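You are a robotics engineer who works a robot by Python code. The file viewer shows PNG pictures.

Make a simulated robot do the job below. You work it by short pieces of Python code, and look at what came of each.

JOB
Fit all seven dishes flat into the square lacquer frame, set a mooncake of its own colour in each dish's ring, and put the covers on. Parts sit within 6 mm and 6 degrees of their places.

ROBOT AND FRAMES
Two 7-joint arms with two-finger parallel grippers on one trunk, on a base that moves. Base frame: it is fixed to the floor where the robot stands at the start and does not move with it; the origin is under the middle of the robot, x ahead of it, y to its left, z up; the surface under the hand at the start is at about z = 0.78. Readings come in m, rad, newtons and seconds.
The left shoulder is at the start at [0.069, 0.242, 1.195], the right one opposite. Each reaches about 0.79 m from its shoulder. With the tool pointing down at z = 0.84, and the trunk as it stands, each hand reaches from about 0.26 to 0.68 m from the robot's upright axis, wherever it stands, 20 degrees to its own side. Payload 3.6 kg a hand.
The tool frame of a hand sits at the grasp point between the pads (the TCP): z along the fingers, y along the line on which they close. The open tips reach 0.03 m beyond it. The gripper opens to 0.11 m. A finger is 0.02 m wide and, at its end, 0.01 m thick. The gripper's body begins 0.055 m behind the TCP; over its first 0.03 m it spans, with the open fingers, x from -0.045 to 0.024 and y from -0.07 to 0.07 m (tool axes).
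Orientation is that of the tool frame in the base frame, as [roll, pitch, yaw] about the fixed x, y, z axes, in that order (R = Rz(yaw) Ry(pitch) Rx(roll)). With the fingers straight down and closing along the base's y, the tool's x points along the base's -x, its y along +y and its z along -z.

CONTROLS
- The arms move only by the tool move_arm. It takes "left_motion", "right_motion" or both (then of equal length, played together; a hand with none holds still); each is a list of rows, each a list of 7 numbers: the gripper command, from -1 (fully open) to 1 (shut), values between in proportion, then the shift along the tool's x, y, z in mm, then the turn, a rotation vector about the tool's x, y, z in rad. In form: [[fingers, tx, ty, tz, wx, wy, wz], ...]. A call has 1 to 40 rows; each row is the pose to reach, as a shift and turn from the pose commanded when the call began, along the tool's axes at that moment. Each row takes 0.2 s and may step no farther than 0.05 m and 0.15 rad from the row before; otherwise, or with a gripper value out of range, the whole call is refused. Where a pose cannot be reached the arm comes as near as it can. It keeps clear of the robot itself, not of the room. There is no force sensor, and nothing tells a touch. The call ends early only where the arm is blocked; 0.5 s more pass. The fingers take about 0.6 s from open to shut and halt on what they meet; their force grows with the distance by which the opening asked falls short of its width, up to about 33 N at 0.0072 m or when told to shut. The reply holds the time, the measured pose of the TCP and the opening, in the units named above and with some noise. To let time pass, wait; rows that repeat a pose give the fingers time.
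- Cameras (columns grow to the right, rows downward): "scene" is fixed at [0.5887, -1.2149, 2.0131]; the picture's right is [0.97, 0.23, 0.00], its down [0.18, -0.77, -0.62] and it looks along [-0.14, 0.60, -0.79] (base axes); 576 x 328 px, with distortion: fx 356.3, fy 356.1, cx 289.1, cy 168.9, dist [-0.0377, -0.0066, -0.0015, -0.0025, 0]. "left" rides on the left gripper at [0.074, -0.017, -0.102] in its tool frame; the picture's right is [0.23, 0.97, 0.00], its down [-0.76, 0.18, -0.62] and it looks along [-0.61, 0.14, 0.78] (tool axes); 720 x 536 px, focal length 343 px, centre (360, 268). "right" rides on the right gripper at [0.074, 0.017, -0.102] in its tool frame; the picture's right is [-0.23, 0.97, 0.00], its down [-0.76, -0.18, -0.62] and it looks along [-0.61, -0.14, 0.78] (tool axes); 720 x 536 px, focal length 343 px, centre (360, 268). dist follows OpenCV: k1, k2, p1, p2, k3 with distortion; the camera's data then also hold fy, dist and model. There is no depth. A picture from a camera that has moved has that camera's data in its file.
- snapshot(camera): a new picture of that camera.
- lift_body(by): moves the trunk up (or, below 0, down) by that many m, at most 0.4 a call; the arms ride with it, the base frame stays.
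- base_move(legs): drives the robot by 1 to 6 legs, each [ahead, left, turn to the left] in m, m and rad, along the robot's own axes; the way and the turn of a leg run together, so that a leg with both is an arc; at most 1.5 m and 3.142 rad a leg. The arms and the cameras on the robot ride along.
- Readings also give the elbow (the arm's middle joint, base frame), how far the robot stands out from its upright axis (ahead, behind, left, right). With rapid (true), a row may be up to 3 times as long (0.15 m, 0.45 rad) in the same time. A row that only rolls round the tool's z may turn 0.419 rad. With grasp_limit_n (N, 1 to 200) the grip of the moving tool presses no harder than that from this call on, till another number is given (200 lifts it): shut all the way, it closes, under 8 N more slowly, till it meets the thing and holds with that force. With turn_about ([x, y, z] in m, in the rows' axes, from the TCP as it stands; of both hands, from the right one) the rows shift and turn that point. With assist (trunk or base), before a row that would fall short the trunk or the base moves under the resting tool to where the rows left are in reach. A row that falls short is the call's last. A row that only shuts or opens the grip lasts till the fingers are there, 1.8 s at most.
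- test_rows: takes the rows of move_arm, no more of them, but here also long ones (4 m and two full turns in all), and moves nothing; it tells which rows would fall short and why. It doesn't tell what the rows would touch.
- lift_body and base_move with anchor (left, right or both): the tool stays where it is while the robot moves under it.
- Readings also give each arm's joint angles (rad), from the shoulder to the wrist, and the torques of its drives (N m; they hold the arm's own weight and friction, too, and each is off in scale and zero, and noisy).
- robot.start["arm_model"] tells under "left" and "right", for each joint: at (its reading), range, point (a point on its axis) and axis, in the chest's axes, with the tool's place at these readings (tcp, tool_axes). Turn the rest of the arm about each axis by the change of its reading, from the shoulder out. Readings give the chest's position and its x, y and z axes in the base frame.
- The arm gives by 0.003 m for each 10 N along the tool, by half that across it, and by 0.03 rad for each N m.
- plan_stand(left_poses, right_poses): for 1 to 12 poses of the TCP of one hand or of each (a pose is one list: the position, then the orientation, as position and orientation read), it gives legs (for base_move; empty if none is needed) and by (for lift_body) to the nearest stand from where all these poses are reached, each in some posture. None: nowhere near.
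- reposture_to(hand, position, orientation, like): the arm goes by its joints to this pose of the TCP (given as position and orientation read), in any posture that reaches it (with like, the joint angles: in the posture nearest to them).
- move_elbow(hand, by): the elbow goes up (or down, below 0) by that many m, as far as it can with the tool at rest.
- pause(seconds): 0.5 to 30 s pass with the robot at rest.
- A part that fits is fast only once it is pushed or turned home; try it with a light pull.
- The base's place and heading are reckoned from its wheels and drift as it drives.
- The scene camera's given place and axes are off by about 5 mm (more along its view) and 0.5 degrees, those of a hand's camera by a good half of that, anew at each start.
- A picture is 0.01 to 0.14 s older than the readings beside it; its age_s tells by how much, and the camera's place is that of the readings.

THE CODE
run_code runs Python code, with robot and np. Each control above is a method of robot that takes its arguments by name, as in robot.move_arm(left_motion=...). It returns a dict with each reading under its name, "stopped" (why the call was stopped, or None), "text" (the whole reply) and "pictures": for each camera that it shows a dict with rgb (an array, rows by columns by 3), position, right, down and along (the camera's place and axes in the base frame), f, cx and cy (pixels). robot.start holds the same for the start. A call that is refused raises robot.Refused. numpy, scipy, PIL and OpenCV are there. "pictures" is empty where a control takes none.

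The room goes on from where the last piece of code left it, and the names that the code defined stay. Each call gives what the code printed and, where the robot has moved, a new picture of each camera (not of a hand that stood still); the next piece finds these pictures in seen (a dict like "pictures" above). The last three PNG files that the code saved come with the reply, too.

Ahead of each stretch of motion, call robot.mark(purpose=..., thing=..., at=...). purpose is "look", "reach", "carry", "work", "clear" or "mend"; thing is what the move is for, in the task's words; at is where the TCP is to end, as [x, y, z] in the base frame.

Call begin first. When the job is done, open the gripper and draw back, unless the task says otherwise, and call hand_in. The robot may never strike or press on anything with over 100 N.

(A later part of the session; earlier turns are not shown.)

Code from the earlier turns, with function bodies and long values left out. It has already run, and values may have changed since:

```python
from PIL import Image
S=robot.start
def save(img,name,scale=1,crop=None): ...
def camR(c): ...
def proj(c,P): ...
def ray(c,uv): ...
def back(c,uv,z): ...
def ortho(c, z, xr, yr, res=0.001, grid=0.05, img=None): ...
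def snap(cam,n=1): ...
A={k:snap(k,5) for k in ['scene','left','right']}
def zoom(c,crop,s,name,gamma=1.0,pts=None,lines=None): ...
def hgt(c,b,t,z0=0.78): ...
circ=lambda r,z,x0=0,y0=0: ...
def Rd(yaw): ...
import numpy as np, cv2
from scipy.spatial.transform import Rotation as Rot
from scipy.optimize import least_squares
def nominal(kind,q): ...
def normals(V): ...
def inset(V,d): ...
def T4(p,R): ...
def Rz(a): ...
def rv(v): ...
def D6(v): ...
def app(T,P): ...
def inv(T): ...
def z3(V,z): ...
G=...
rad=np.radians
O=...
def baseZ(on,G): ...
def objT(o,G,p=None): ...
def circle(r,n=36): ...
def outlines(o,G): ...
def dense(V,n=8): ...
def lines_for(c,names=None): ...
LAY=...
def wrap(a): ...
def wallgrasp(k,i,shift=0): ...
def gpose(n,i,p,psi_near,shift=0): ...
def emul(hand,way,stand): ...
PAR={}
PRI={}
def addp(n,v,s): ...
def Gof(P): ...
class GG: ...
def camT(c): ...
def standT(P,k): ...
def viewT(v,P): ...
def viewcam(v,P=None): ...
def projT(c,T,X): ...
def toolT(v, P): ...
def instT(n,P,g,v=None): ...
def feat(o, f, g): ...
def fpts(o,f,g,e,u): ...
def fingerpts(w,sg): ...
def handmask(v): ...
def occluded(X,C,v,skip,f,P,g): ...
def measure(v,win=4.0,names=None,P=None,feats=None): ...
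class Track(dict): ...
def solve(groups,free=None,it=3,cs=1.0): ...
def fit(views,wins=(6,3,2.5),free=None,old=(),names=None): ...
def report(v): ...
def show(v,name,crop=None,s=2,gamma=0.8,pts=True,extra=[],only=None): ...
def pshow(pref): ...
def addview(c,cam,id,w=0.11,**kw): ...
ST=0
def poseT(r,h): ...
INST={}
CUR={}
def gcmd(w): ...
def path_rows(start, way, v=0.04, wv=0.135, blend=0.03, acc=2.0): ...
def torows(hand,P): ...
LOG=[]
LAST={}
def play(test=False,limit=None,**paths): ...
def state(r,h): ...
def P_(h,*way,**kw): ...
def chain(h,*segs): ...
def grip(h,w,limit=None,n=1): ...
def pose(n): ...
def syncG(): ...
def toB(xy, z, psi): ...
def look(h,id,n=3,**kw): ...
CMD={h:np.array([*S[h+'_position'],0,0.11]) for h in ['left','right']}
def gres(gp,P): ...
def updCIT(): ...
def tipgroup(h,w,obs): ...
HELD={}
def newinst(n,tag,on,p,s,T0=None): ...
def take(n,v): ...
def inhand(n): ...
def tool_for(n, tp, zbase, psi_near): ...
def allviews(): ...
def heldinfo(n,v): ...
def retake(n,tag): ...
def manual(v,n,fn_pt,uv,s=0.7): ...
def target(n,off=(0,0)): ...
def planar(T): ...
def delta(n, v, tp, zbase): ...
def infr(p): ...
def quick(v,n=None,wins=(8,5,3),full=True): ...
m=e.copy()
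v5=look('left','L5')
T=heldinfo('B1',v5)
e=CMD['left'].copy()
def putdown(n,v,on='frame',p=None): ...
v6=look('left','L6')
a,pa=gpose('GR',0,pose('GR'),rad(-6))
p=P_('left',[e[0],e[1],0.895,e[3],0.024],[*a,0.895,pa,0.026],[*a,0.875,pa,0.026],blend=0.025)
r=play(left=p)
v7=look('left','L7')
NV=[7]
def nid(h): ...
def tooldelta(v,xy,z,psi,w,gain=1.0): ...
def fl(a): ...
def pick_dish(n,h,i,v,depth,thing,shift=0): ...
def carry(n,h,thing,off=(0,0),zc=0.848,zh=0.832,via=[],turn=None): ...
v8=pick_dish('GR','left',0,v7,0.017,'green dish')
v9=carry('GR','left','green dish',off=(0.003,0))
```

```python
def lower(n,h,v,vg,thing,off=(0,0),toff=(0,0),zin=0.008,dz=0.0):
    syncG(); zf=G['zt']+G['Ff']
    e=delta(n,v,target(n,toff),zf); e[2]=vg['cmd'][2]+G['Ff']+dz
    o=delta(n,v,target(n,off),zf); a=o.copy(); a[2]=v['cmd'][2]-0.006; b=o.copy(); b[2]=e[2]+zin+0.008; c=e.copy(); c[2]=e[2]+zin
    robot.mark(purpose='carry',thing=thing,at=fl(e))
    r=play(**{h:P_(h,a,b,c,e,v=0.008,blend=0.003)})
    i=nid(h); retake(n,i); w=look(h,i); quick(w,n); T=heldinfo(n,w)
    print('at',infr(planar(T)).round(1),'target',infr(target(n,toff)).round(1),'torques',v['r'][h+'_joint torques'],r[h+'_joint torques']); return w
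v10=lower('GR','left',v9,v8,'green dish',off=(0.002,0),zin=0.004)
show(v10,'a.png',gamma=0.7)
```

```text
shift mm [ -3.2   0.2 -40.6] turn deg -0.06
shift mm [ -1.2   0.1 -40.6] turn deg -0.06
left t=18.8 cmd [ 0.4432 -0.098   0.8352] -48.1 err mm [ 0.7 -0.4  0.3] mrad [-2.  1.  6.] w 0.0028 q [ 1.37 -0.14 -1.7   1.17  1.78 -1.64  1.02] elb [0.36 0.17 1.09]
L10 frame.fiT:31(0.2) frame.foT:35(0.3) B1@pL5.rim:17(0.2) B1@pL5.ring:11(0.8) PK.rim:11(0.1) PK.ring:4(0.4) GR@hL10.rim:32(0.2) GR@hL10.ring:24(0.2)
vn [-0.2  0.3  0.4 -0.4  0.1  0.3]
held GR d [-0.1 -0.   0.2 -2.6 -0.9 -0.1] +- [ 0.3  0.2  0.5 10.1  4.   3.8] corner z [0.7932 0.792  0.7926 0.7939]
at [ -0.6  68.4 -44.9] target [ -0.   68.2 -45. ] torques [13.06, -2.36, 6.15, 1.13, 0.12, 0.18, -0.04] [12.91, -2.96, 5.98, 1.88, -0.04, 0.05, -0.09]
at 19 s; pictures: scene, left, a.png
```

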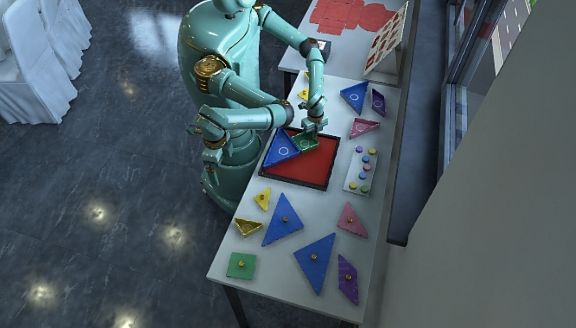

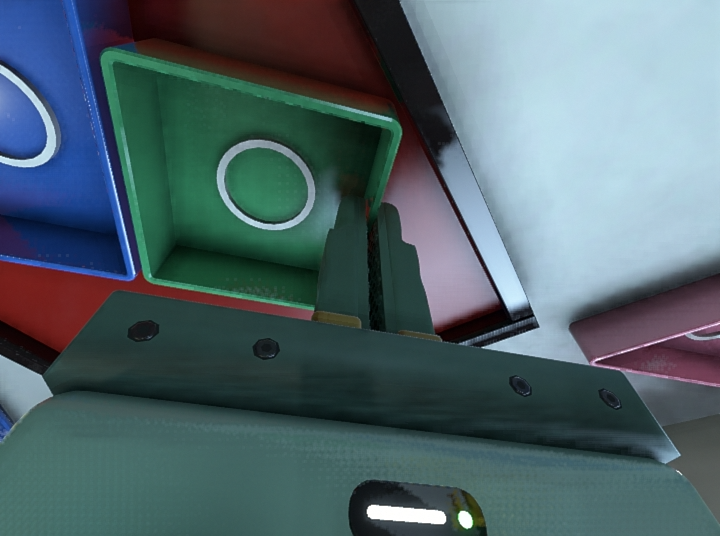

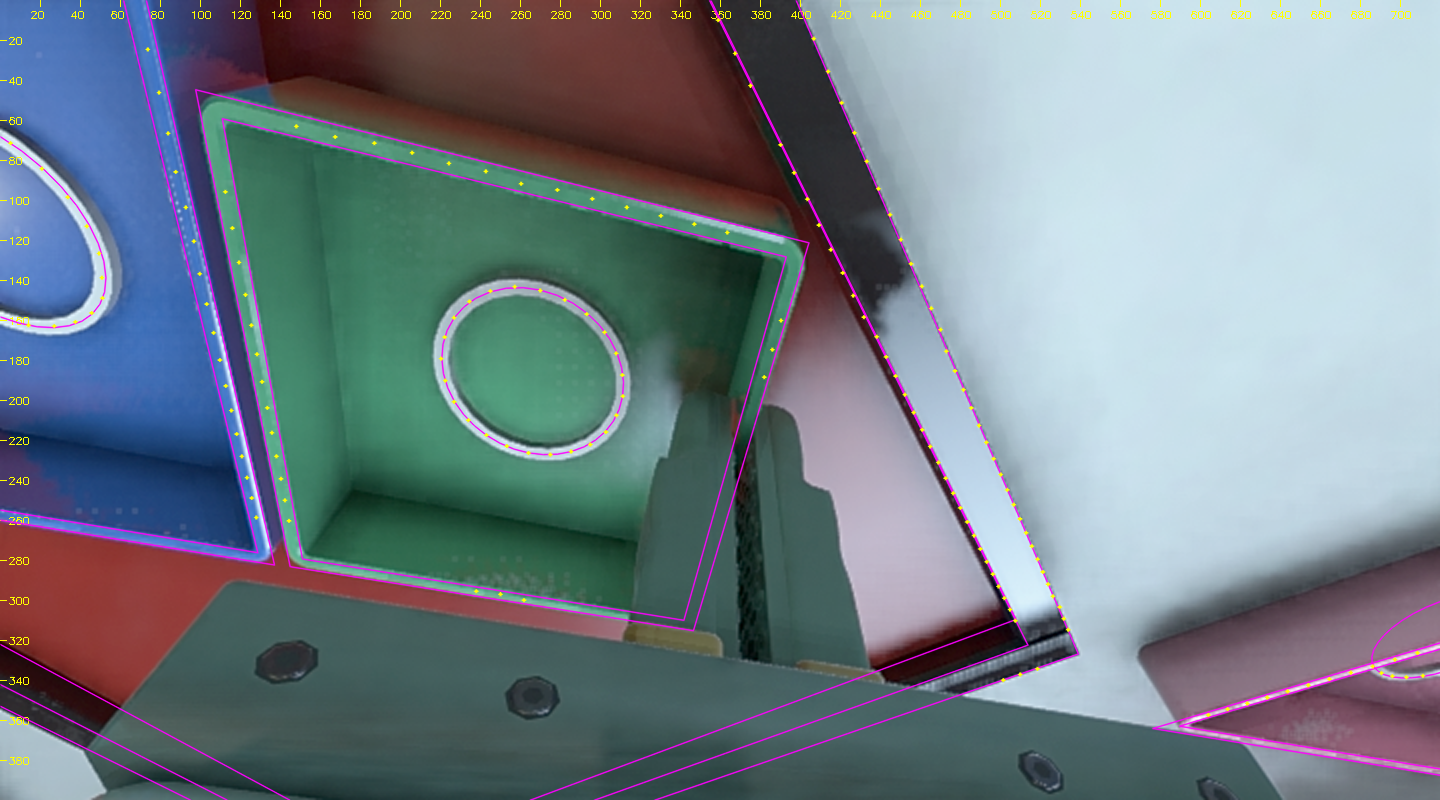

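```python
def release(n,h,v,thing,w=0.022,on='frame',limit=None):
    c=CMD[h]; robot.mark(purpose='clear',thing=thing,at=fl(c+[0,0,0.05,0,0]))
    grip(h,w,limit); putdown(n,v,on); x=look(h,nid(h)); quick(x,n); print(n,'set at',infr(pose(n)).round(1),'target',infr(target(n)).round(1) if n in LAY else ''); return x
def over_dish(n,h,i,psi,thing,zc=0.895,via=[],shift=0,w=0.026):
    syncG(); a,pa=gpose(n,i,pose(n),rad(psi),shift); c=CMD[h].copy(); c[2]=zc
    e=np.r_[toB(a,0.872,pa),w]; ov=e.copy(); ov[2]=zc
    p=P_(h,c,*via,ov,e,blend=0.025); t=play(test=True,**{h:p})
    if 'every row' not in t: print(t); raise RuntimeError('reach')
    robot.mark(purpose='reach',thing=thing,at=fl(e-[0,0,0.047,0,0]))
    play(**{h:p}); x=look(h,nid(h)); quick(x,n); print(n,pose(n).round(4)); return x
v11=release('GR','left',v10,'green dish')
v12=over_dish('YL','left',1,-14,'left yellow dish')
show(v12,'a.png')
```

```text
left t=19.6 cmd [ 0.4432 -0.098   0.8352] -48.1 err mm [-0.2 -0.9  0.6] mrad [-0.  0.  2.] w 0.0218 q [ 1.37 -0.14 -1.7   1.17  1.78 -1.64  1.01] elb [0.36 0.17 1.09]
L11 frame.fiT:32(0.2) frame.foT:33(0.4) B1@pL5.rim:17(0.4) B1@pL5.ring:11(0.4) PK.rim:11(0.1) PK.ring:4(0.2) GR@pL10.rim:39(0.4) GR@pL10.ring:17(0.5)
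vn [ 0.3  0.2 -0.9 -0.1  0.7 -0.2]
GR set at [ -0.5  69.  -45.1] target [  0.   68.2 -45. ]
left t=23.3 cmd [0.3566 0.3653 0.872 ] -13.0 err mm [-1.5 -0.4  0.4] mrad [ 3.  1. -1.] w 0.025 q [ 1.43  1.38 -1.74  2.15  1.69 -1.46  1.02] elb [0.15 0.54 1.17]
L12 YL.rim:34(0.1) YL.ring:16(0.2) cYL.covT:33(0.2) cYL.covB:13(0.1) cYL.knobT:6(0.4) cYL.knobB:6(0.6)
vn [-0.7 -0.1 -0.   0.1 -0.8  0.1]
YL [ 0.3507  0.3417 -1.8014]
at 23 s; pictures: scene, left, a.png
```

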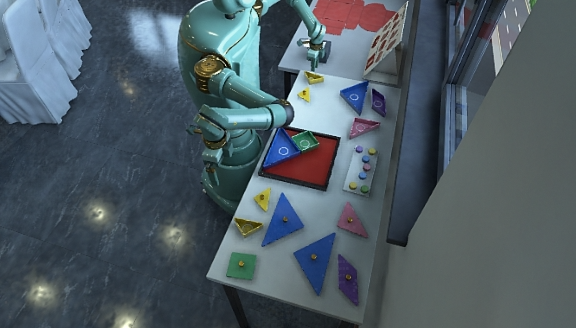

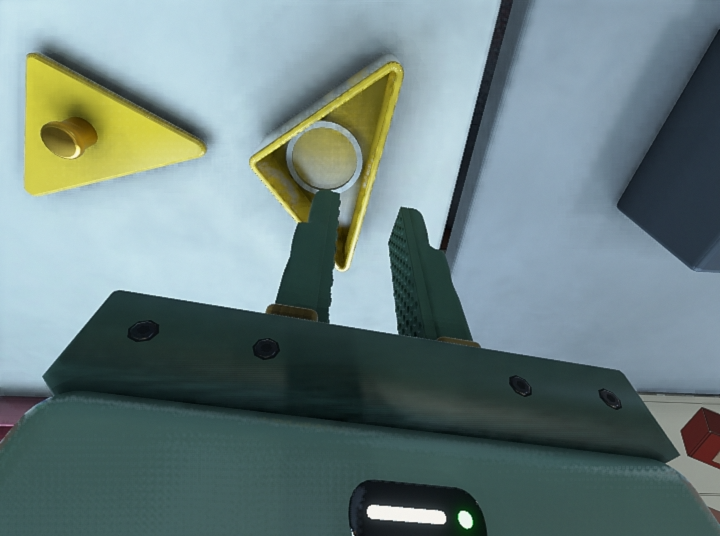

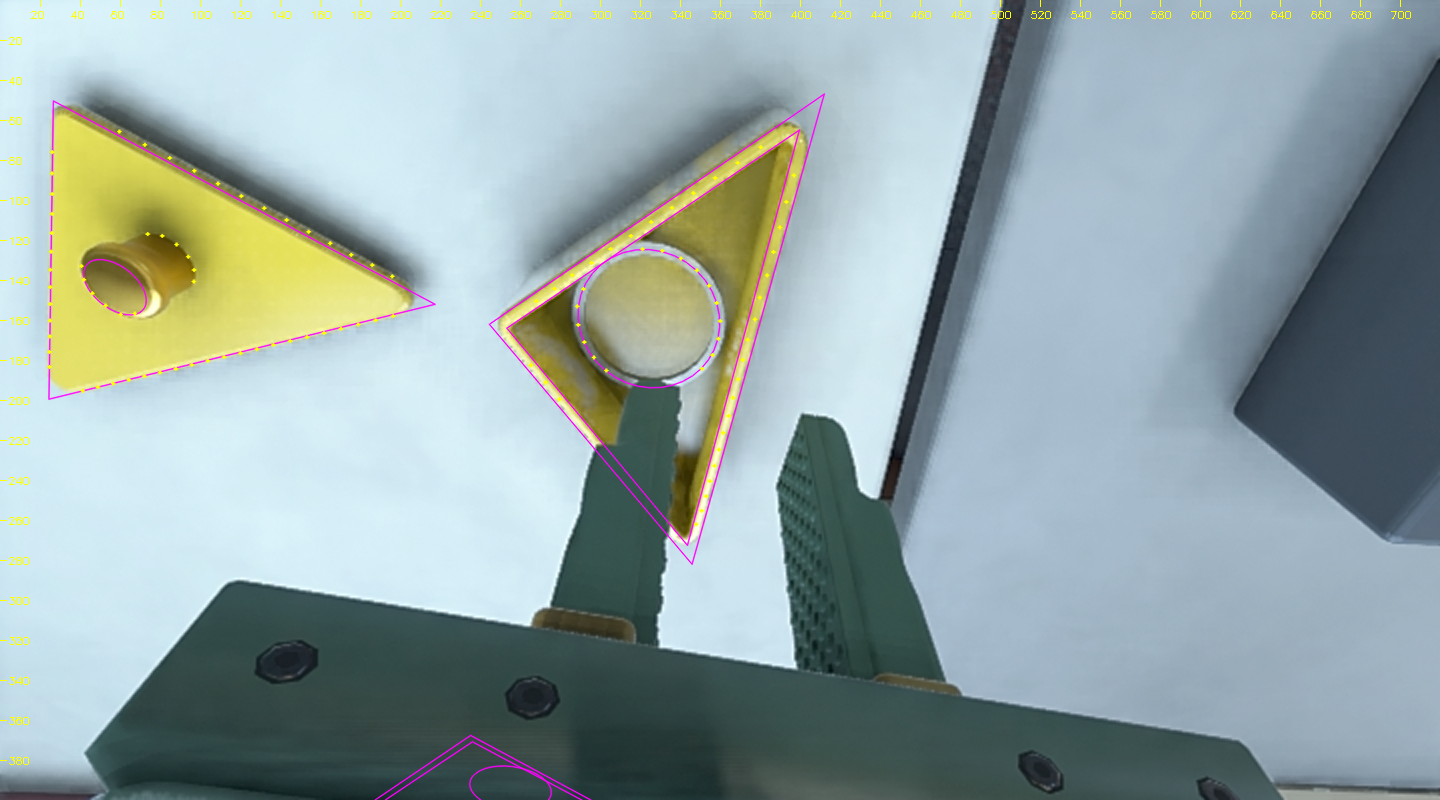

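```python
v13=pick_dish('YL','left',1,v12,0.0135,'left yellow dish')
v14=carry('YL','left','left yellow dish',off=(0,0.003))
show(v14,'a.png',gamma=0.7)
```

```text
tool shift [  0.2   2.  -45. ] -0.02 servo part [0.5 1.3 0.1 4.8]
left t=24.4 cmd [0.3568 0.3673 0.827 ] -13.0 err mm [-0.  -1.2  1.1] mrad [ 3.  1. -0.] w 0.025 q [ 1.33  1.32 -1.77  2.06  1.57 -1.33  0.98] elb [0.17 0.53 1.15]
left t=25.0 cmd [0.3568 0.3673 0.827 ] -13.0 err mm [-0.5 -0.7  1.6] mrad [ 3.  1. -0.] w 0.0028 q [ 1.33  1.32 -1.77  2.06  1.57 -1.33  0.98] elb [0.16 0.54 1.15]
L13 YL@hL13.rim:24(0.3) YL@hL13.ring:11(0.1) cYL.covT:16(0.2) cYL.covB:11(1.1) cYL.knobB:5(0.4)
vn [-0.2 -0.  -0.1  0.1 -0.2  0. ]
held YL d [ -0.6  -0.7   0.3 -11.3   0.6   8.2] +- [0.2 0.3 0.5 8.3 8.8 4.8] corner z [0.7816 0.7808 0.7824]
left t=28.4 cmd [ 0.3452 -0.0564  0.8776] -3.2 err mm [-2.2 -1.3  0.8] mrad [-1.  4.  2.] w 0.0028 q [ 1.5   0.04 -1.78  1.77  1.83 -1.68  2.23] elb [0.38 0.22 1.12]
L14 frame.fiT:6(0.7) frame.foT:10(0.6) B1@pL5.rim:47(0.2) B1@pL5.ring:24(0.1) GR@pL10.rim:16(0.2) GR@pL10.ring:16(0.2) YL@hL14.rim:24(0.3) YL@hL14.ring:12(0.2) cYL.covT:5(0.2) cYL.covB:5(0.5)
vn [ 0.5  0.3  0.1 -0.3  0.4 -0.3]
held YL d [ -0.3  -1.2  -4.5 -29.    6.7   4.5] +- [0.2 0.4 0.6 8.1 8.5 4.7] corner z [0.8273 0.8248 0.8303]
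at [-69.8 110.5 -89.8] target [-68.2 108.2 -90. ]
at 28 s; pictures: scene, left, a.png
```

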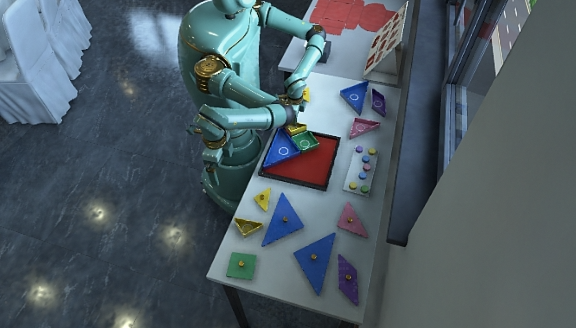

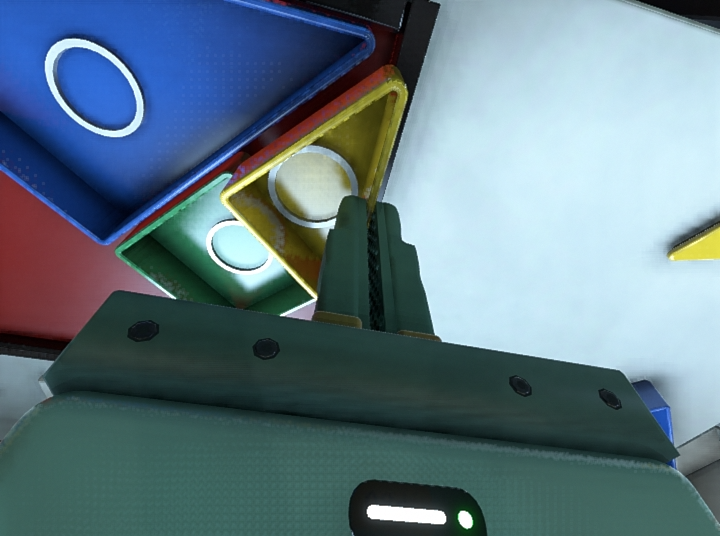

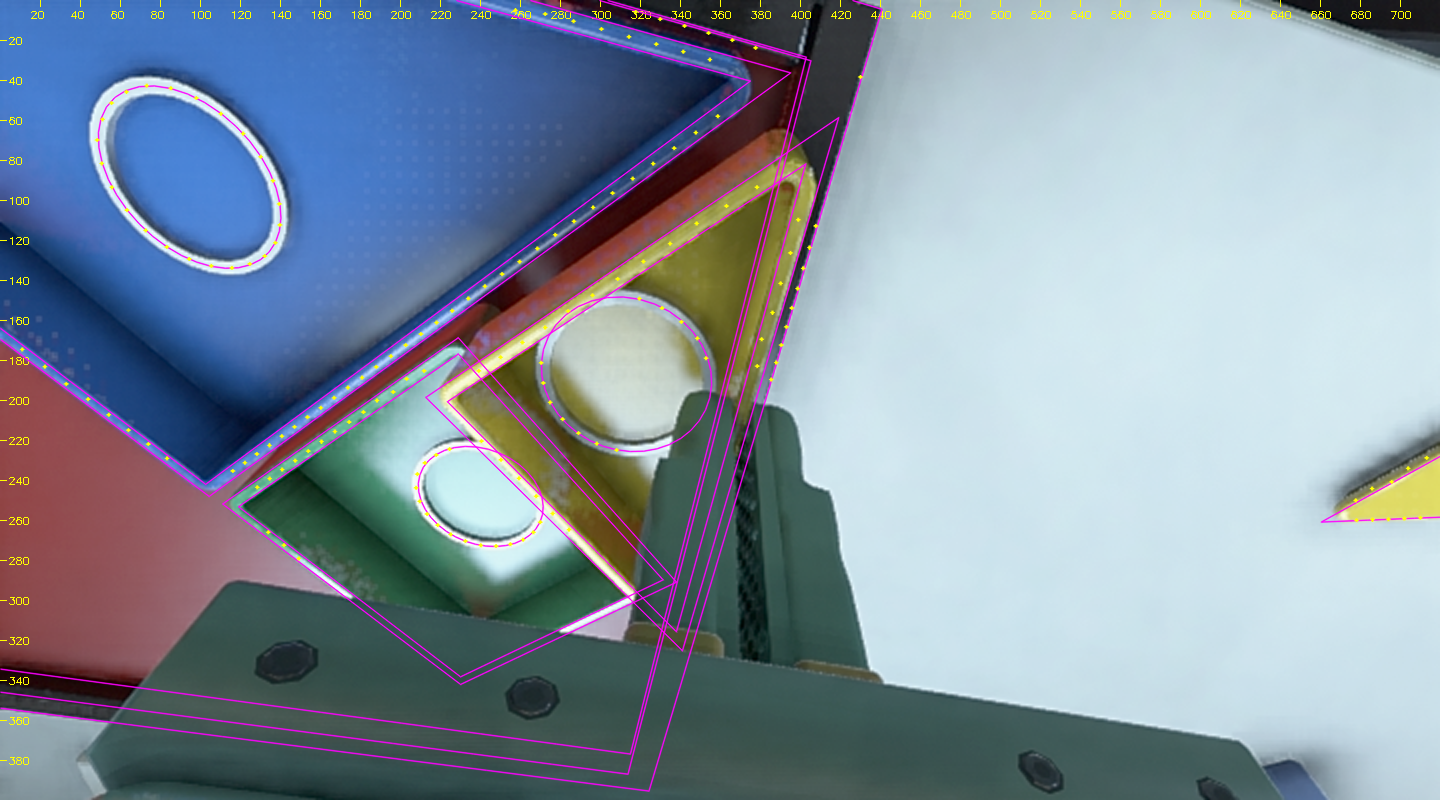

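```python
show(v13,'a.png',(190,30,450,340),4,gamma=0.8,only=[v13['inst'][6]])
show(v14,'b.png',(190,30,450,340),4,gamma=0.8,only=[CUR['YL']])
a=np.array(Image.open('a.png'));b=np.array(Image.open('b.png'));Image.fromarray(np.hstack([a,b])).save('a.png')
x=snap('left',1); zoom(x,(190,30,450,340),4,'b.png',0.8)
print(inhand('YL').round(4)); k=v13['inst'][6]; print((INST[k]['T0']@D6(PAR['o.'+k])).round(4))
```

```text
[[-0.0128 -0.9992 -0.038   0.0014]
 [-0.9999  0.013  -0.0054 -0.0251]
 [ 0.0059  0.038  -0.9993  0.0501]
 [ 0.      0.      0.      1.    ]]
[[-8.100e-03 -9.999e-01 -9.300e-03 -0.000e+00]
 [-1.000e+00  8.100e-03  3.000e-04 -2.540e-02]
 [-2.000e-04  9.300e-03 -1.000e+00  4.480e-02]
 [ 0.000e+00  0.000e+00  0.000e+00  1.000e+00]]
at 28 s; pictures: b.png
```

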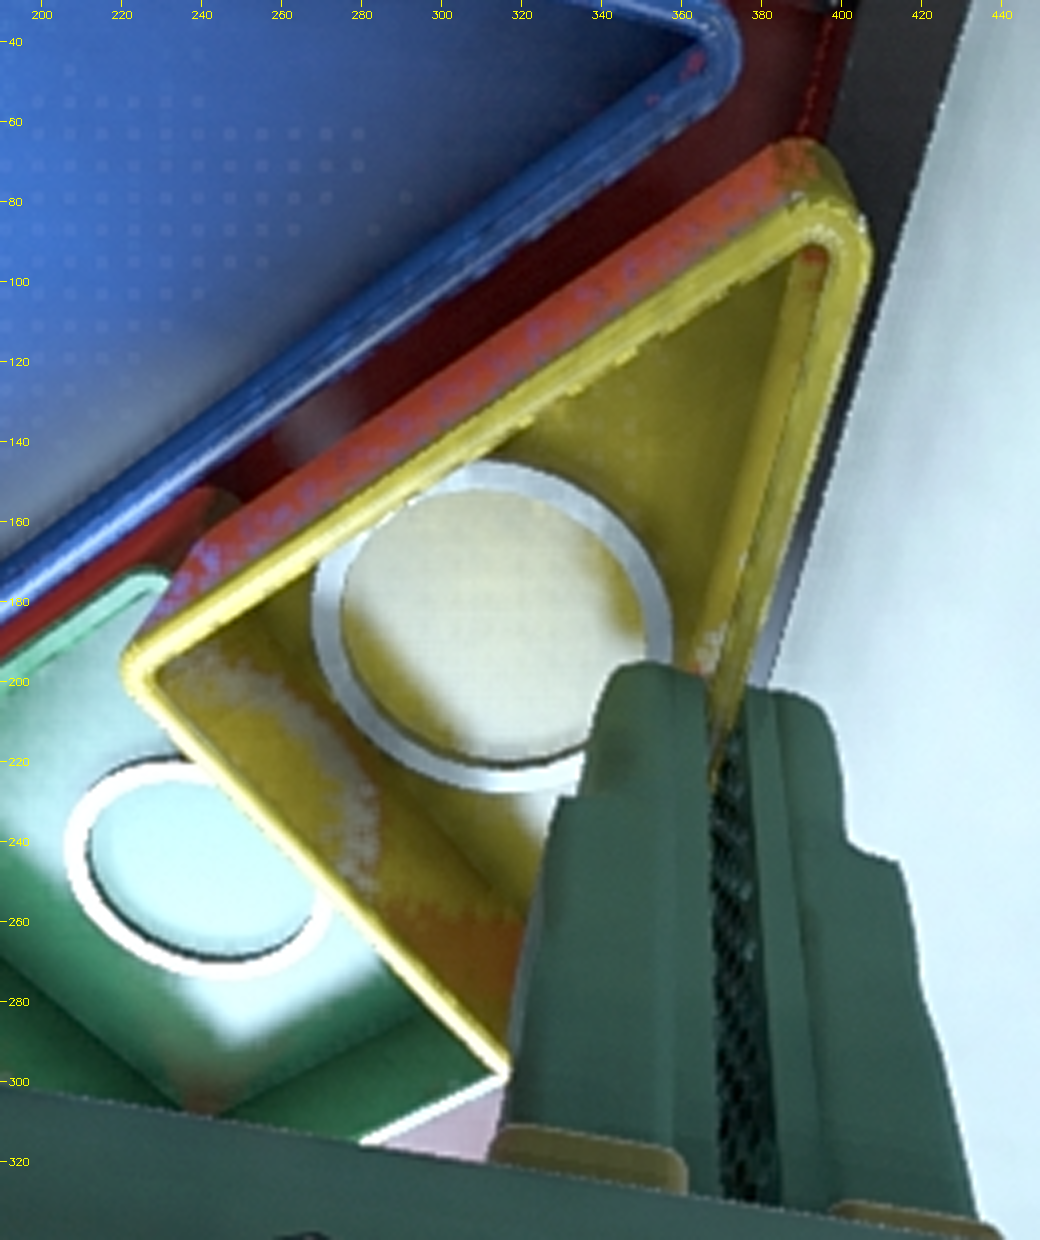

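View /workdir/runs/start0/a.png

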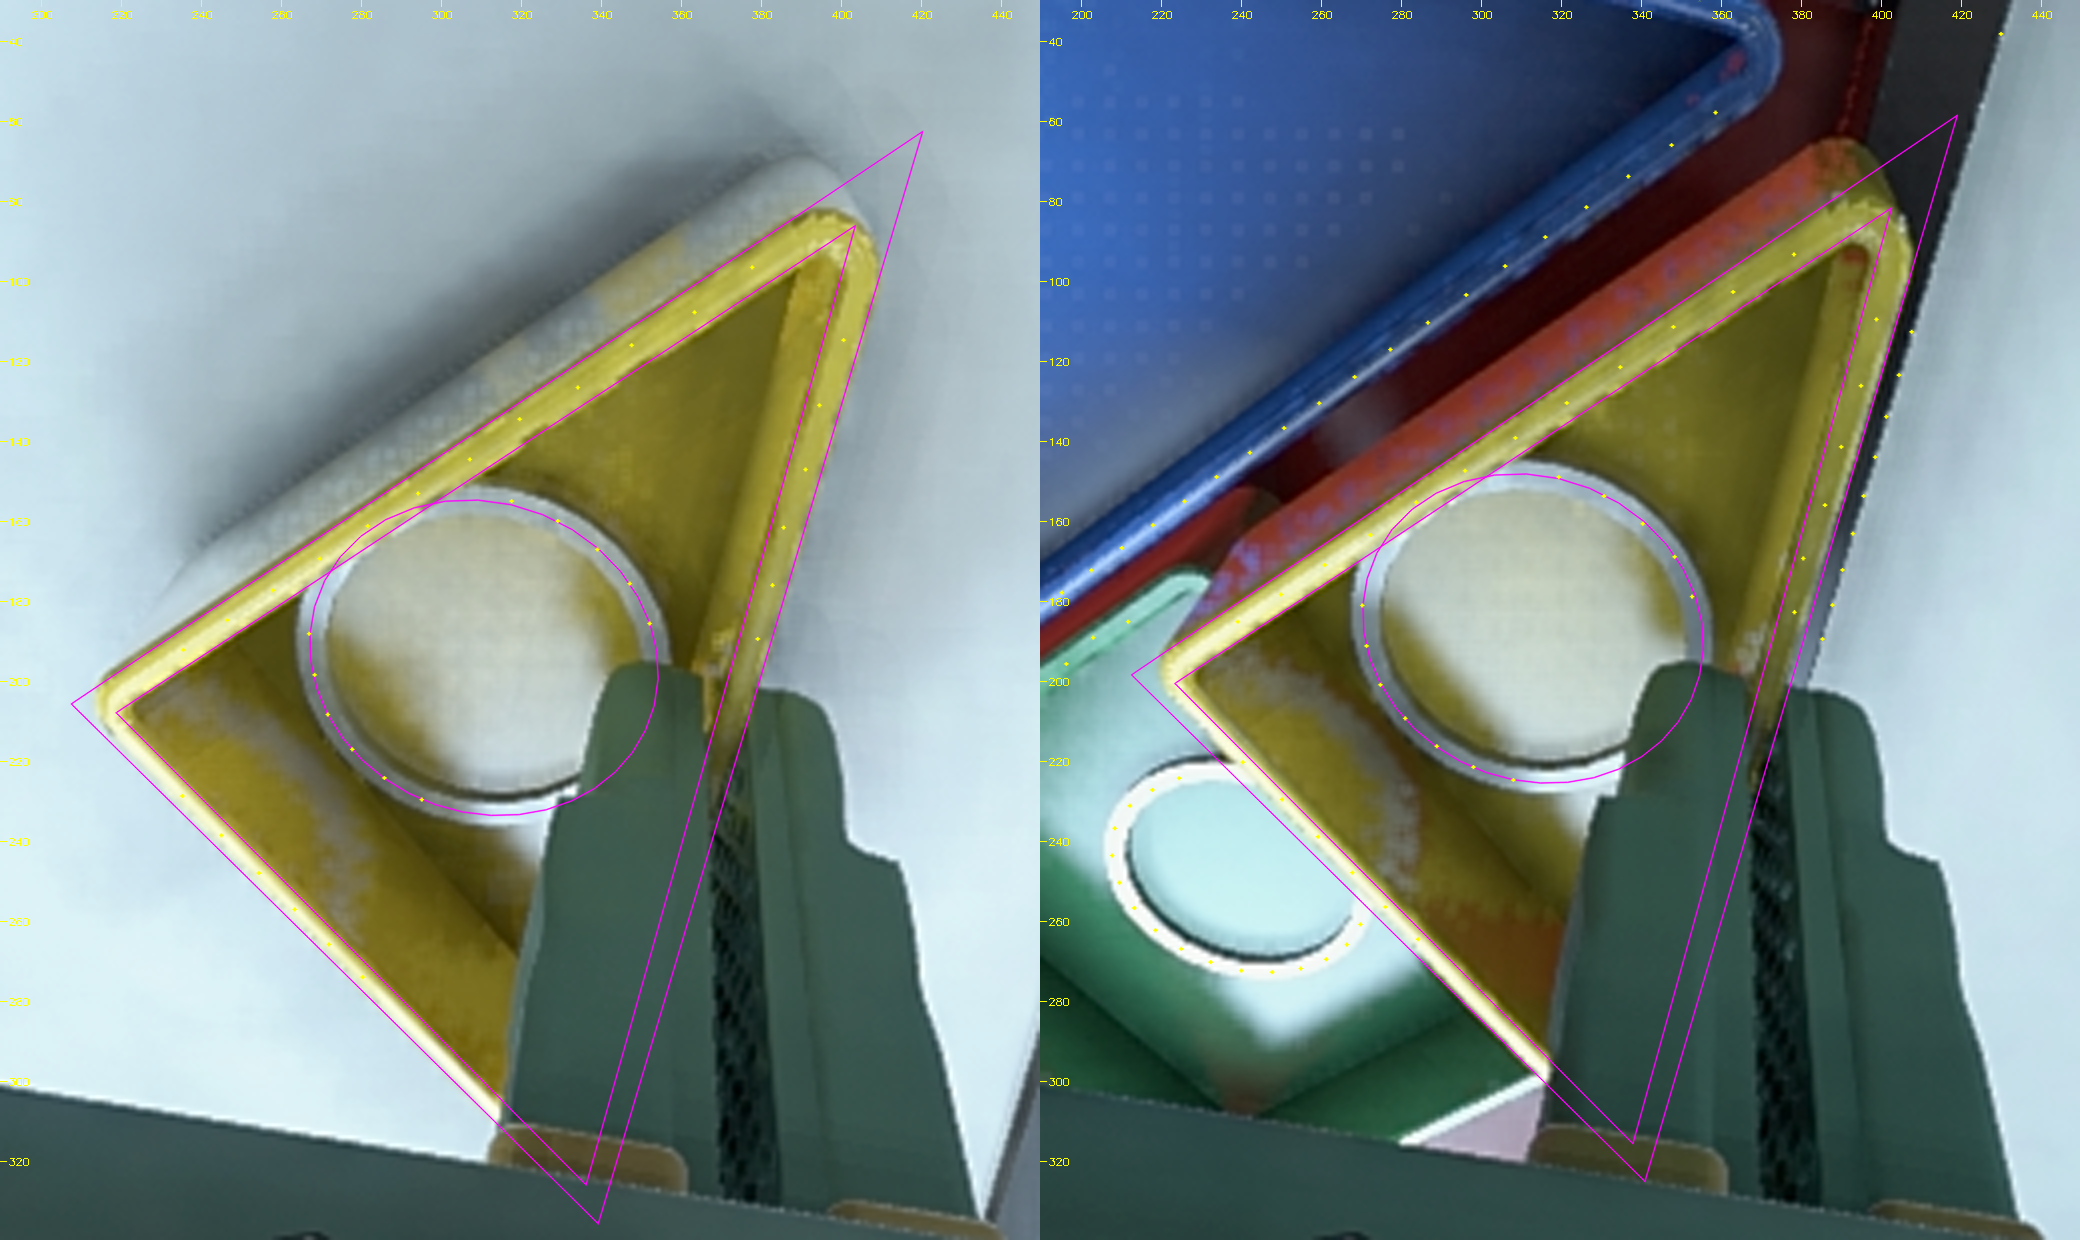

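```python
def lower(n,h,v,vg,thing,off=(0,0),toff=(0,0),zin=0.008,dz=0.0,vv=0.009):
    syncG(); zf=G['zt']+G['Ff']
    T=instT(CUR[n],PAR,Gof(PAR),v); sh=np.r_[standT(PAR,ST)[:3,:3].T@np.r_[-T[:2,2]*0.015,0],0,0]
    e=delta(n,v,target(n,toff),zf)+sh
    if vg is not None: e[2]=vg['cmd'][2]+G['Ff']
    e[2]+=dz
    o=delta(n,v,target(n,off),zf)+sh; a=o.copy(); a[2]=v['cmd'][2]-0.003; b=o.copy(); b[2]=e[2]+zin+0.008; c=e.copy(); c[2]=e[2]+zin
    robot.mark(purpose='carry',thing=thing,at=fl(e))
    r=play(**{h:P_(h,a,b,c,e,v=vv,blend=0.003)})
    i=nid(h); retake(n,i); w=look(h,i); quick(w,n); T=heldinfo(n,w)
    print('at',infr(planar(T)).round(1),'target',infr(target(n,toff)).round(1),'torques',v['r'][h+'_joint torques'],r[h+'_joint torques']); return w
v15=lower('YL','left',v14,None,'left yellow dish',off=(0,0.0015),toff=(0,-0.0003),zin=0.014,dz=-0.0005)
show(v15,'a.png',gamma=0.7)
```

```text
shift mm [  1.5  -2.8 -33.7] turn deg -0.16
shift mm [  1.6  -1.  -33.7] turn deg -0.16
left t=29.9 cmd [ 0.3461 -0.059   0.8434] -3.4 err mm [0.  0.3 3.5] mrad [-4. -3.  5.] w 0.0028 q [ 1.43  0.03 -1.81  1.71  1.74 -1.64  2.19] elb [0.37 0.22 1.1 ]
L15 frame.fiT:7(0.7) frame.foT:12(0.2) B1@pL5.rim:41(0.3) B1@pL5.ring:22(0.2) GR@pL10.rim:11(0.3) GR@pL10.ring:17(0.2) YL@hL15.rim:24(0.2) YL@hL15.ring:11(0.2)
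vn [-0.1 -0.2  0.2  0.1  0.1  0. ]
held YL d [  0.3   0.8  -0.9  19.5 -14.6  -1.7] +- [0.2 0.4 0.5 8.3 8.4 4.5] corner z [0.7968 0.795  0.7971]
at [-68.4 107.7 -89.8] target [-68.2 107.9 -90. ] torques [11.28, -1.61, 6.92, 1.92, 0.01, 0.16, -0.14] [8.96, -0.96, 3.31, 0.69, -0.14, 0.03, -0.1]
at 30 s; pictures: scene, left, a.png
```

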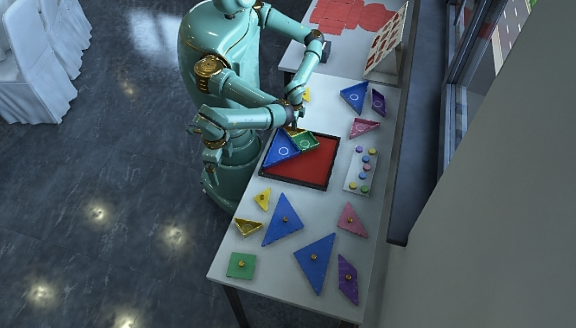

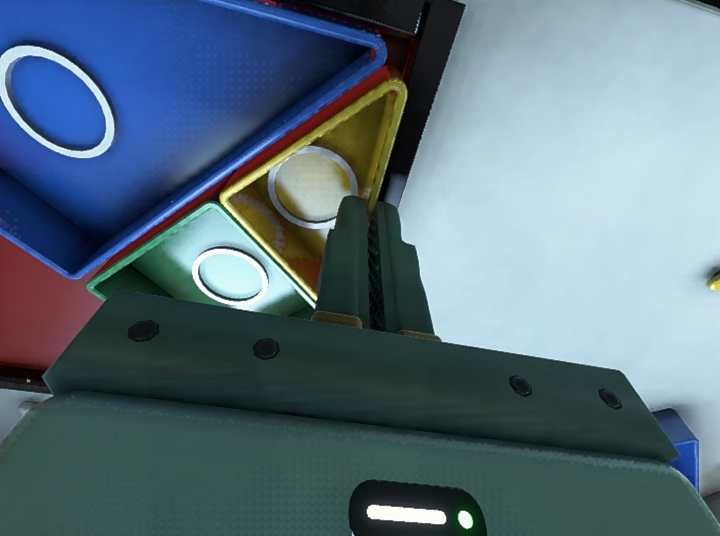

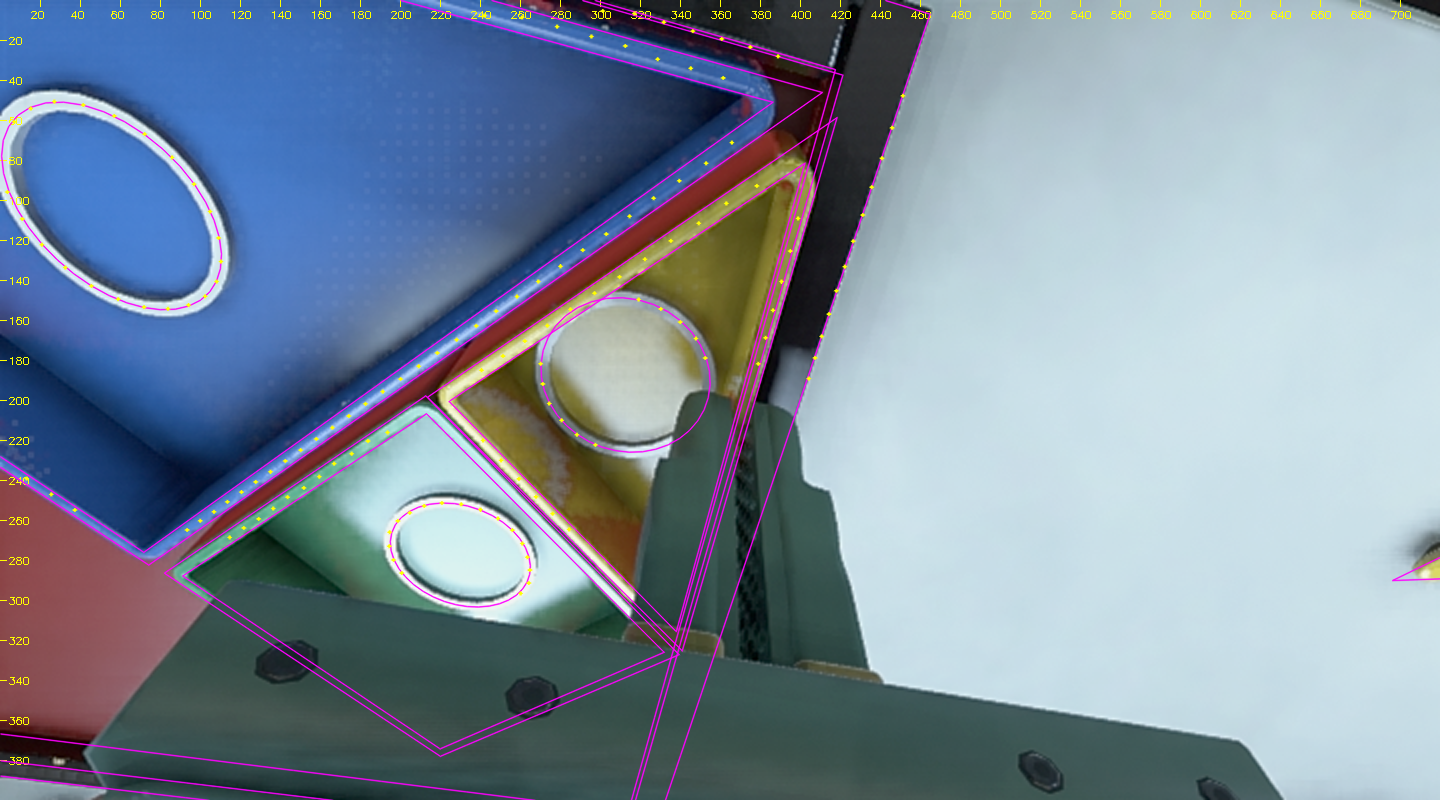

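```python
v16=release('YL','left',v15,'left yellow dish',w=0.02)
show(v16,'a.png',gamma=0.7)
AM=S['arm_model']
def fk(h,q):
    m=AM[h]; T=np.eye(4); pts=[]
    for i in range(7):
        p=np.array(m['point'][i]); a=np.array(m['axis'][i]); a/=np.linalg.norm(a); pts.append(app(T,p))
        R=rv(a*(q[i]-m['at'][i])); T=T@T4(p-R@p,R)
    return T@T4(m['tcp'],np.array(m['tool_axes']).T),pts
def chestT(r): return T4(r['chest position'],np.array(r['chest axes']).T)
r=LAST['r']
for h in ['left','right']:
    T,pts=fk(h,r[h+'_joint angles']); T=chestT(r)@T; print(T[:3,3].round(3),r[h+'_position'],app(chestT(r),pts[3]).round(3),r[h+'_elbow'],(T[:3,:3]-poseT(r,h)[:3,:3]).round(2).max())
def ik(h,p,psi,q0,C=None,qref=None,wr=0.01):
    C=chestT(LAST['r']) if C is None else C; Rt=Rd(psi).as_matrix(); rg=np.array(AM[h]['range']); qref=np.array(q0 if qref is None else qref)
    def f(q):
        T=C@fk(h,q)[0]; return np.r_[(T[:3,3]-p)*10,Rot.from_matrix(T[:3,:3]@Rt.T).as_rotvec()*2,wr*(q-qref)]
    s=least_squares(f,np.clip(q0,rg[:,0]+1e-3,rg[:,1]-1e-3),bounds=(rg[:,0],rg[:,1]))
    return s.x,np.abs(s.fun[:6]).max(),app(C,fk(h,s.x)[1][3])
rng=np.random.default_rng(0)
for ps in [0,180]:
  for p,dps in [([0.283,-0.575,0.89],0),([0.475,-0.2,0.84],-93)]:
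    sols=[]
    for k in range(14):
        q0=np.array([1.4,0.8,1.7,2.0,rng.uniform(-2.5,2.5),rng.choice([-1.6,1.6]),rng.uniform(-2.5,2.5)])
        q,e,el=ik('right',p,rad(ps+dps),q0,qref=np.r_[q0[:4],q0[4:]],wr=0.003)
        if e<0.005 and not any(np.abs(q-s).max()<0.7 for s in sols): sols.append(q); print(ps,p,q.round(2),el.round(2))
```

```text
left t=30.6 cmd [ 0.3461 -0.059   0.8434] -3.4 err mm [-1.5 -1.1  0.4] mrad [ 5. -0.  4.] w 0.0195 q [ 1.43  0.02 -1.82  1.7   1.74 -1.64  2.19] elb [0.37 0.22 1.1 ]
L16 frame.fiT:6(0.1) frame.foT:18(0.2) B1@pL5.rim:37(0.2) B1@pL5.ring:18(0.1) GR@pL10.rim:14(0.7) GR@pL10.ring:10(0.3) YL@pL15.rim:28(0.3) YL@pL15.ring:9(0.4)
vn [ 0.7  0.   0.5 -0.2  1.  -0.1]
YL set at [-66.8 107.8 -90.2] target [-68.2 108.2 -90. ]
[ 0.345 -0.06   0.844] [0.3446, -0.0601, 0.8438] [0.367 0.22  1.101] [0.369, 0.2219, 1.102] 0.0
[ 0.219 -0.565  1.125] [0.2204, -0.5654, 1.125] [ 0.361 -0.354  1.176] [0.3625, -0.3509, 1.1805] -0.0
0 [0.283, -0.575, 0.89] [1.18 0.07 1.55 1.83 1.3  2.19 0.52] [ 0.34 -0.29  1.04]
0 [0.283, -0.575, 0.89] [ 2.77  0.91  2.45  1.83 -0.74  0.45  2.56] [ 0.17 -0.5   1.34]
0 [0.283, -0.575, 0.89] [1.94 0.28 2.11 1.83 1.18 1.1  0.83] [ 0.36 -0.35  1.25]
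0 [0.283, -0.575, 0.89] [ 1.46  0.09  1.76  1.83 -0.73 -1.79 -1.4 ] [ 0.37 -0.3   1.11]
0 [0.283, -0.575, 0.89] [ 0.84  0.13  1.28  1.83  0.52 -2.82 -0.35] [ 0.27 -0.31  0.97]
0 [0.475, -0.2, 0.84] [ 0.55 -0.4   0.26  1.7   0.56 -2.61  2.37] [ 0.21 -0.13  0.94]
180 [0.283, -0.575, 0.89] [ 2.54  0.72  2.41  1.83  0.16  0.39 -1.32] [ 0.23 -0.46  1.34]
180 [0.283, -0.575, 0.89] [ 2.69  0.85  2.45  1.83  2.86 -0.4   2.57] [ 0.19 -0.49  1.34]
180 [0.283, -0.575, 0.89] [-0.13  0.75  0.72  1.83  2.86  2.64 -1.42] [ 0.03 -0.47  0.98]
180 [0.283, -0.575, 0.89] [ 1.32  0.07  1.65  1.83 -0.53 -1.99  1.89] [ 0.35 -0.29  1.07]
180 [0.283, -0.575, 0.89] [ 2.36  0.58  2.35  1.83 -2.15 -0.53  1.57] [ 0.28 -0.43  1.33]
180 [0.283, -0.575, 0.89] [ 1.53  0.11  1.81  1.83  1.29  1.69 -2.49] [ 0.37 -0.3   1.13]
180 [0.283, -0.575, 0.89] [ 0.94  0.1   1.36  1.83  0.21 -2.59  2.51] [ 0.29 -0.3   0.99]
at 31 s; pictures: scene, left, a.png
```

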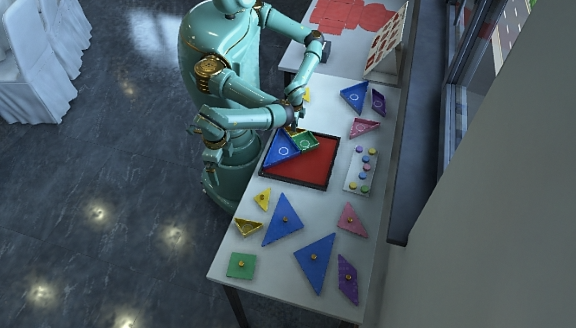

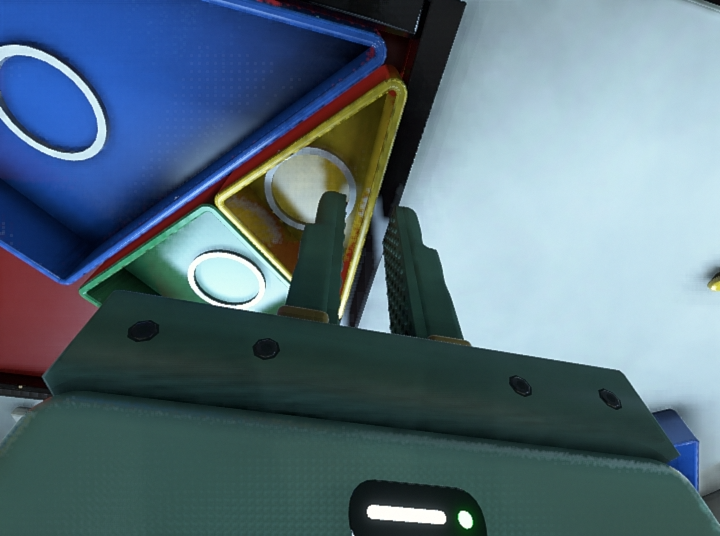

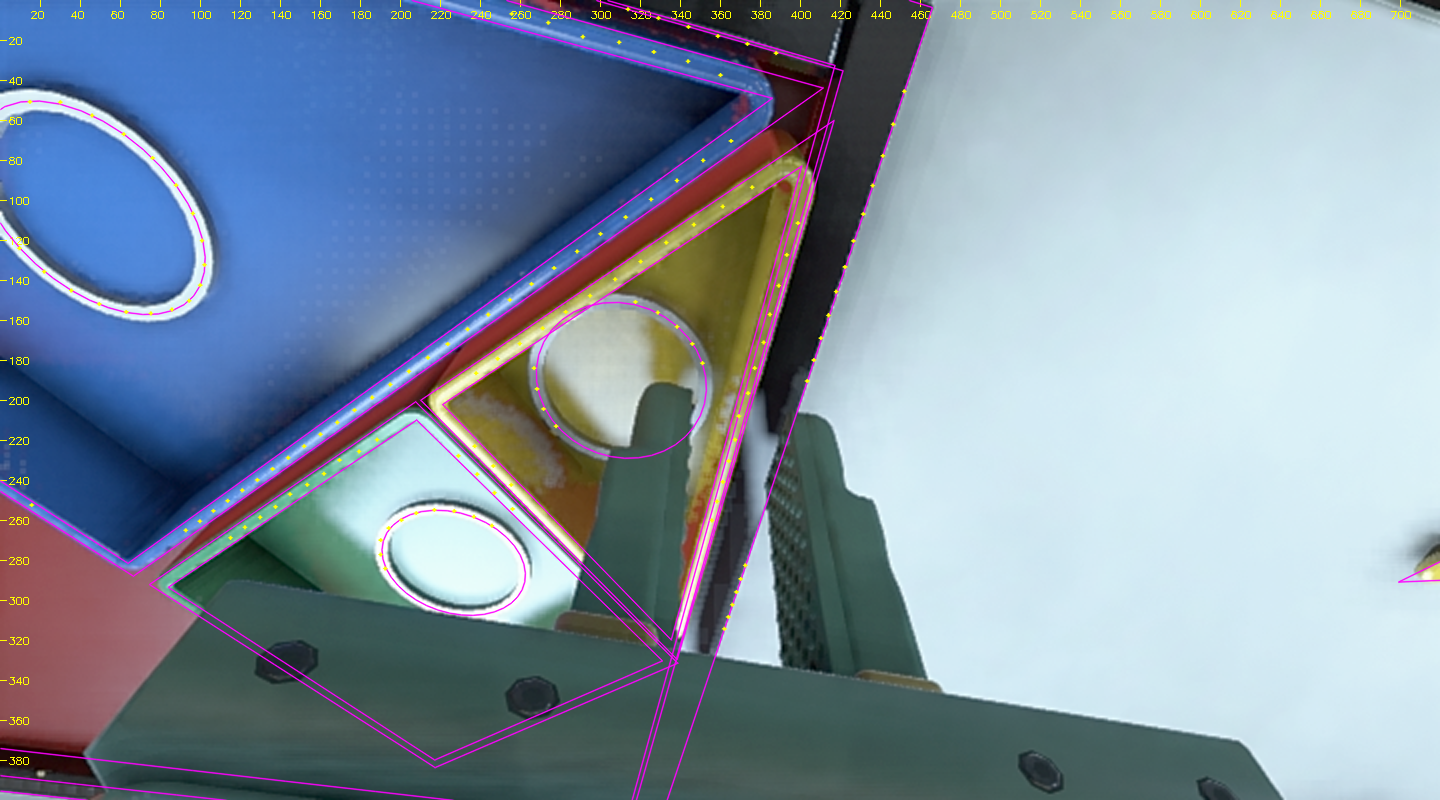

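```python
for ps in [1,181]:
  for p,dps in [([0.283,-0.575,0.89],0),([0.475,-0.2,0.84],-93)]:
    sols=[]
    for k in range(14):
        q0=np.array([1.45,1.6 if dps==0 else 0.5,-1.7,1.9,rng.uniform(-2.5,2.5),rng.choice([-1.6,1.6]),rng.uniform(-2.5,2.5)])
        q,e,el=ik('right',p,rad(ps+dps),q0,wr=np.array([.03,.003,.03,.003,1e-4,1e-4,1e-4]))
        if e<0.005 and not any(np.abs(q-s).max()<0.7 for s in sols): sols.append(q); print(ps+dps,p,q.round(2),el.round(2))
print(LAST['r']['right_joint angles'])
```

```text
1 [0.283, -0.575, 0.89] [ 1.43  1.81 -1.73  1.83  1.9  -1.34  0.38] [ 0.02 -0.55  1.2 ]
1 [0.283, -0.575, 0.89] [-0.59  2.4  -0.72  1.83 -2.86 -0.38 -1.08] [ 0.23 -0.47  1.34]
1 [0.283, -0.575, 0.89] [ 1.43  1.81 -1.73  1.83 -1.99  1.34  2.77] [ 0.02 -0.55  1.2 ]
-92 [0.475, -0.2, 0.84] [ 1.78  0.59 -2.23  1.7   1.86 -1.11  3.  ] [ 0.34 -0.4   1.2 ]
-92 [0.475, -0.2, 0.84] [ 0.68  0.42 -0.61  1.7   2.86  2.45 -1.83] [ 0.24 -0.35  0.96]
-92 [0.475, -0.2, 0.84] [ 0.51 -0.18  0.04  1.7   1.09 -2.86  2.83] [ 0.21 -0.19  0.92]
-92 [0.475, -0.2, 0.84] [ 1.43  0.71 -1.72  1.7  -2.28  1.52 -0.93] [ 0.31 -0.42  1.12]
181 [0.283, -0.575, 0.89] [ 1.43  1.81 -1.73  1.83 -1.99  1.34 -0.37] [ 0.02 -0.55  1.2 ]
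181 [0.283, -0.575, 0.89] [ 1.43  1.81 -1.73  1.83  1.9  -1.34 -2.76] [ 0.02 -0.55  1.2 ]
181 [0.283, -0.575, 0.89] [-0.24  2.14 -0.7   1.83  2.37 -0.55  3.  ] [ 0.15 -0.51  1.33]
181 [0.283, -0.575, 0.89] [-0.59  2.4  -0.72  1.83 -2.86 -0.38  2.07] [ 0.23 -0.47  1.34]
88 [0.475, -0.2, 0.84] [ 1.43  0.71 -1.72  1.7  -2.28  1.52  2.21] [ 0.31 -0.42  1.12]
88 [0.475, -0.2, 0.84] [ 1.43  0.71 -1.72  1.7   1.75 -1.52 -0.05] [ 0.31 -0.42  1.12]
88 [0.475, -0.2, 0.84] [ 0.51 -0.18  0.04  1.7   1.09 -2.86 -0.31] [ 0.21 -0.19  0.92]
88 [0.475, -0.2, 0.84] [ 0.68  0.42 -0.61  1.7   2.86  2.45  1.31] [ 0.24 -0.35  0.96]
[1.602, 0.281, 1.108, 1.991, 0.164, 2.859, -0.431]
at 31 s; pictures: none, as the robot has not moved
```

```python
syncG()
st=(0.04,-0.06,rad(-30))
a,pa=gpose('B2',2,pose('B2'),rad(42))
wp=Rz(-st[2])[:2,:2]@(a-st[:2]); c=CMD['left'].copy(); c[2]=0.91
p=P_('left',c,[*wp,0.935,pa-st[2],0.026],blend=0.03)
print(wp,len(p),play(test=True,left=p))
print('chest front',[ (back(A['scene'],uv,z)[0].round(2)) for uv,z in [((259,90),0.93),((259,60),1.05),((252,135),0.65)]])
robot.mark(purpose='reach',thing='far blue dish',at=[*map(float,a),0.823])
r=play(left=p)
before=r
r=robot.base_move(legs=[[0.055,-0.048,float(st[2])]]); LAST['r']=r; LOG.append(r)
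print(r['text'])
```

```text
[0.26679878 0.57334378] 19 every row is in reach
chest front [array([0.15, 0.04, 0.93]), array([0.14, 0.1 , 1.05]), array([0.1 , 0.  , 0.65])]
left t=34.8 cmd [0.2668 0.5733 0.935 ] 72.1 err mm [-1.1 -0.6  1.5] mrad [-1. -2. -0.] w 0.0257 q [ 1.75  1.94 -1.84  1.92  1.97 -1.64  1.75] elb [-0.02  0.54  1.19]
time: 37.0
left_position: [0.5579, 0.3012, 0.9372]
left_orientation: [-3.14, 0.002, -2.406]
left_width: 0.0257
left_joint angles: [1.752, 1.936, -1.836, 1.925, 1.965, -1.635, 1.749]
left_joint torques: [1.2, -0.21, 6.35, 0.33, 0.07, 0.05, -0.04]
left_elbow: [0.299, 0.4156, 1.189]
right_position: [-0.0511, -0.6591, 1.1244]
right_orientation: [3.141, -0.002, 2.618]
right_width: 0.1103
right_joint angles: [1.587, 0.279, 1.115, 1.995, 0.171, 2.864, -0.429]
right_joint torques: [10.7, 1.7, -7.25, 0.96, -0.2, 0.0, -0.02]
right_elbow: [0.1772, -0.5476, 1.1771]
trunk travel left (down, up): [-0.315, 0.448]
robot x, y, heading: [0.0392, -0.0588, -0.52]
stands out: [0.434, 0.326, 0.629, 0.635]
chest position: [0.0838, -0.0857, 1.2021]
chest axes: [[0.8583, -0.4951, -0.1349], [0.4997, 0.8662, 0.0003], [0.1167, -0.0677, 0.9909]]
at 37 s; pictures: scene, right, left
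```

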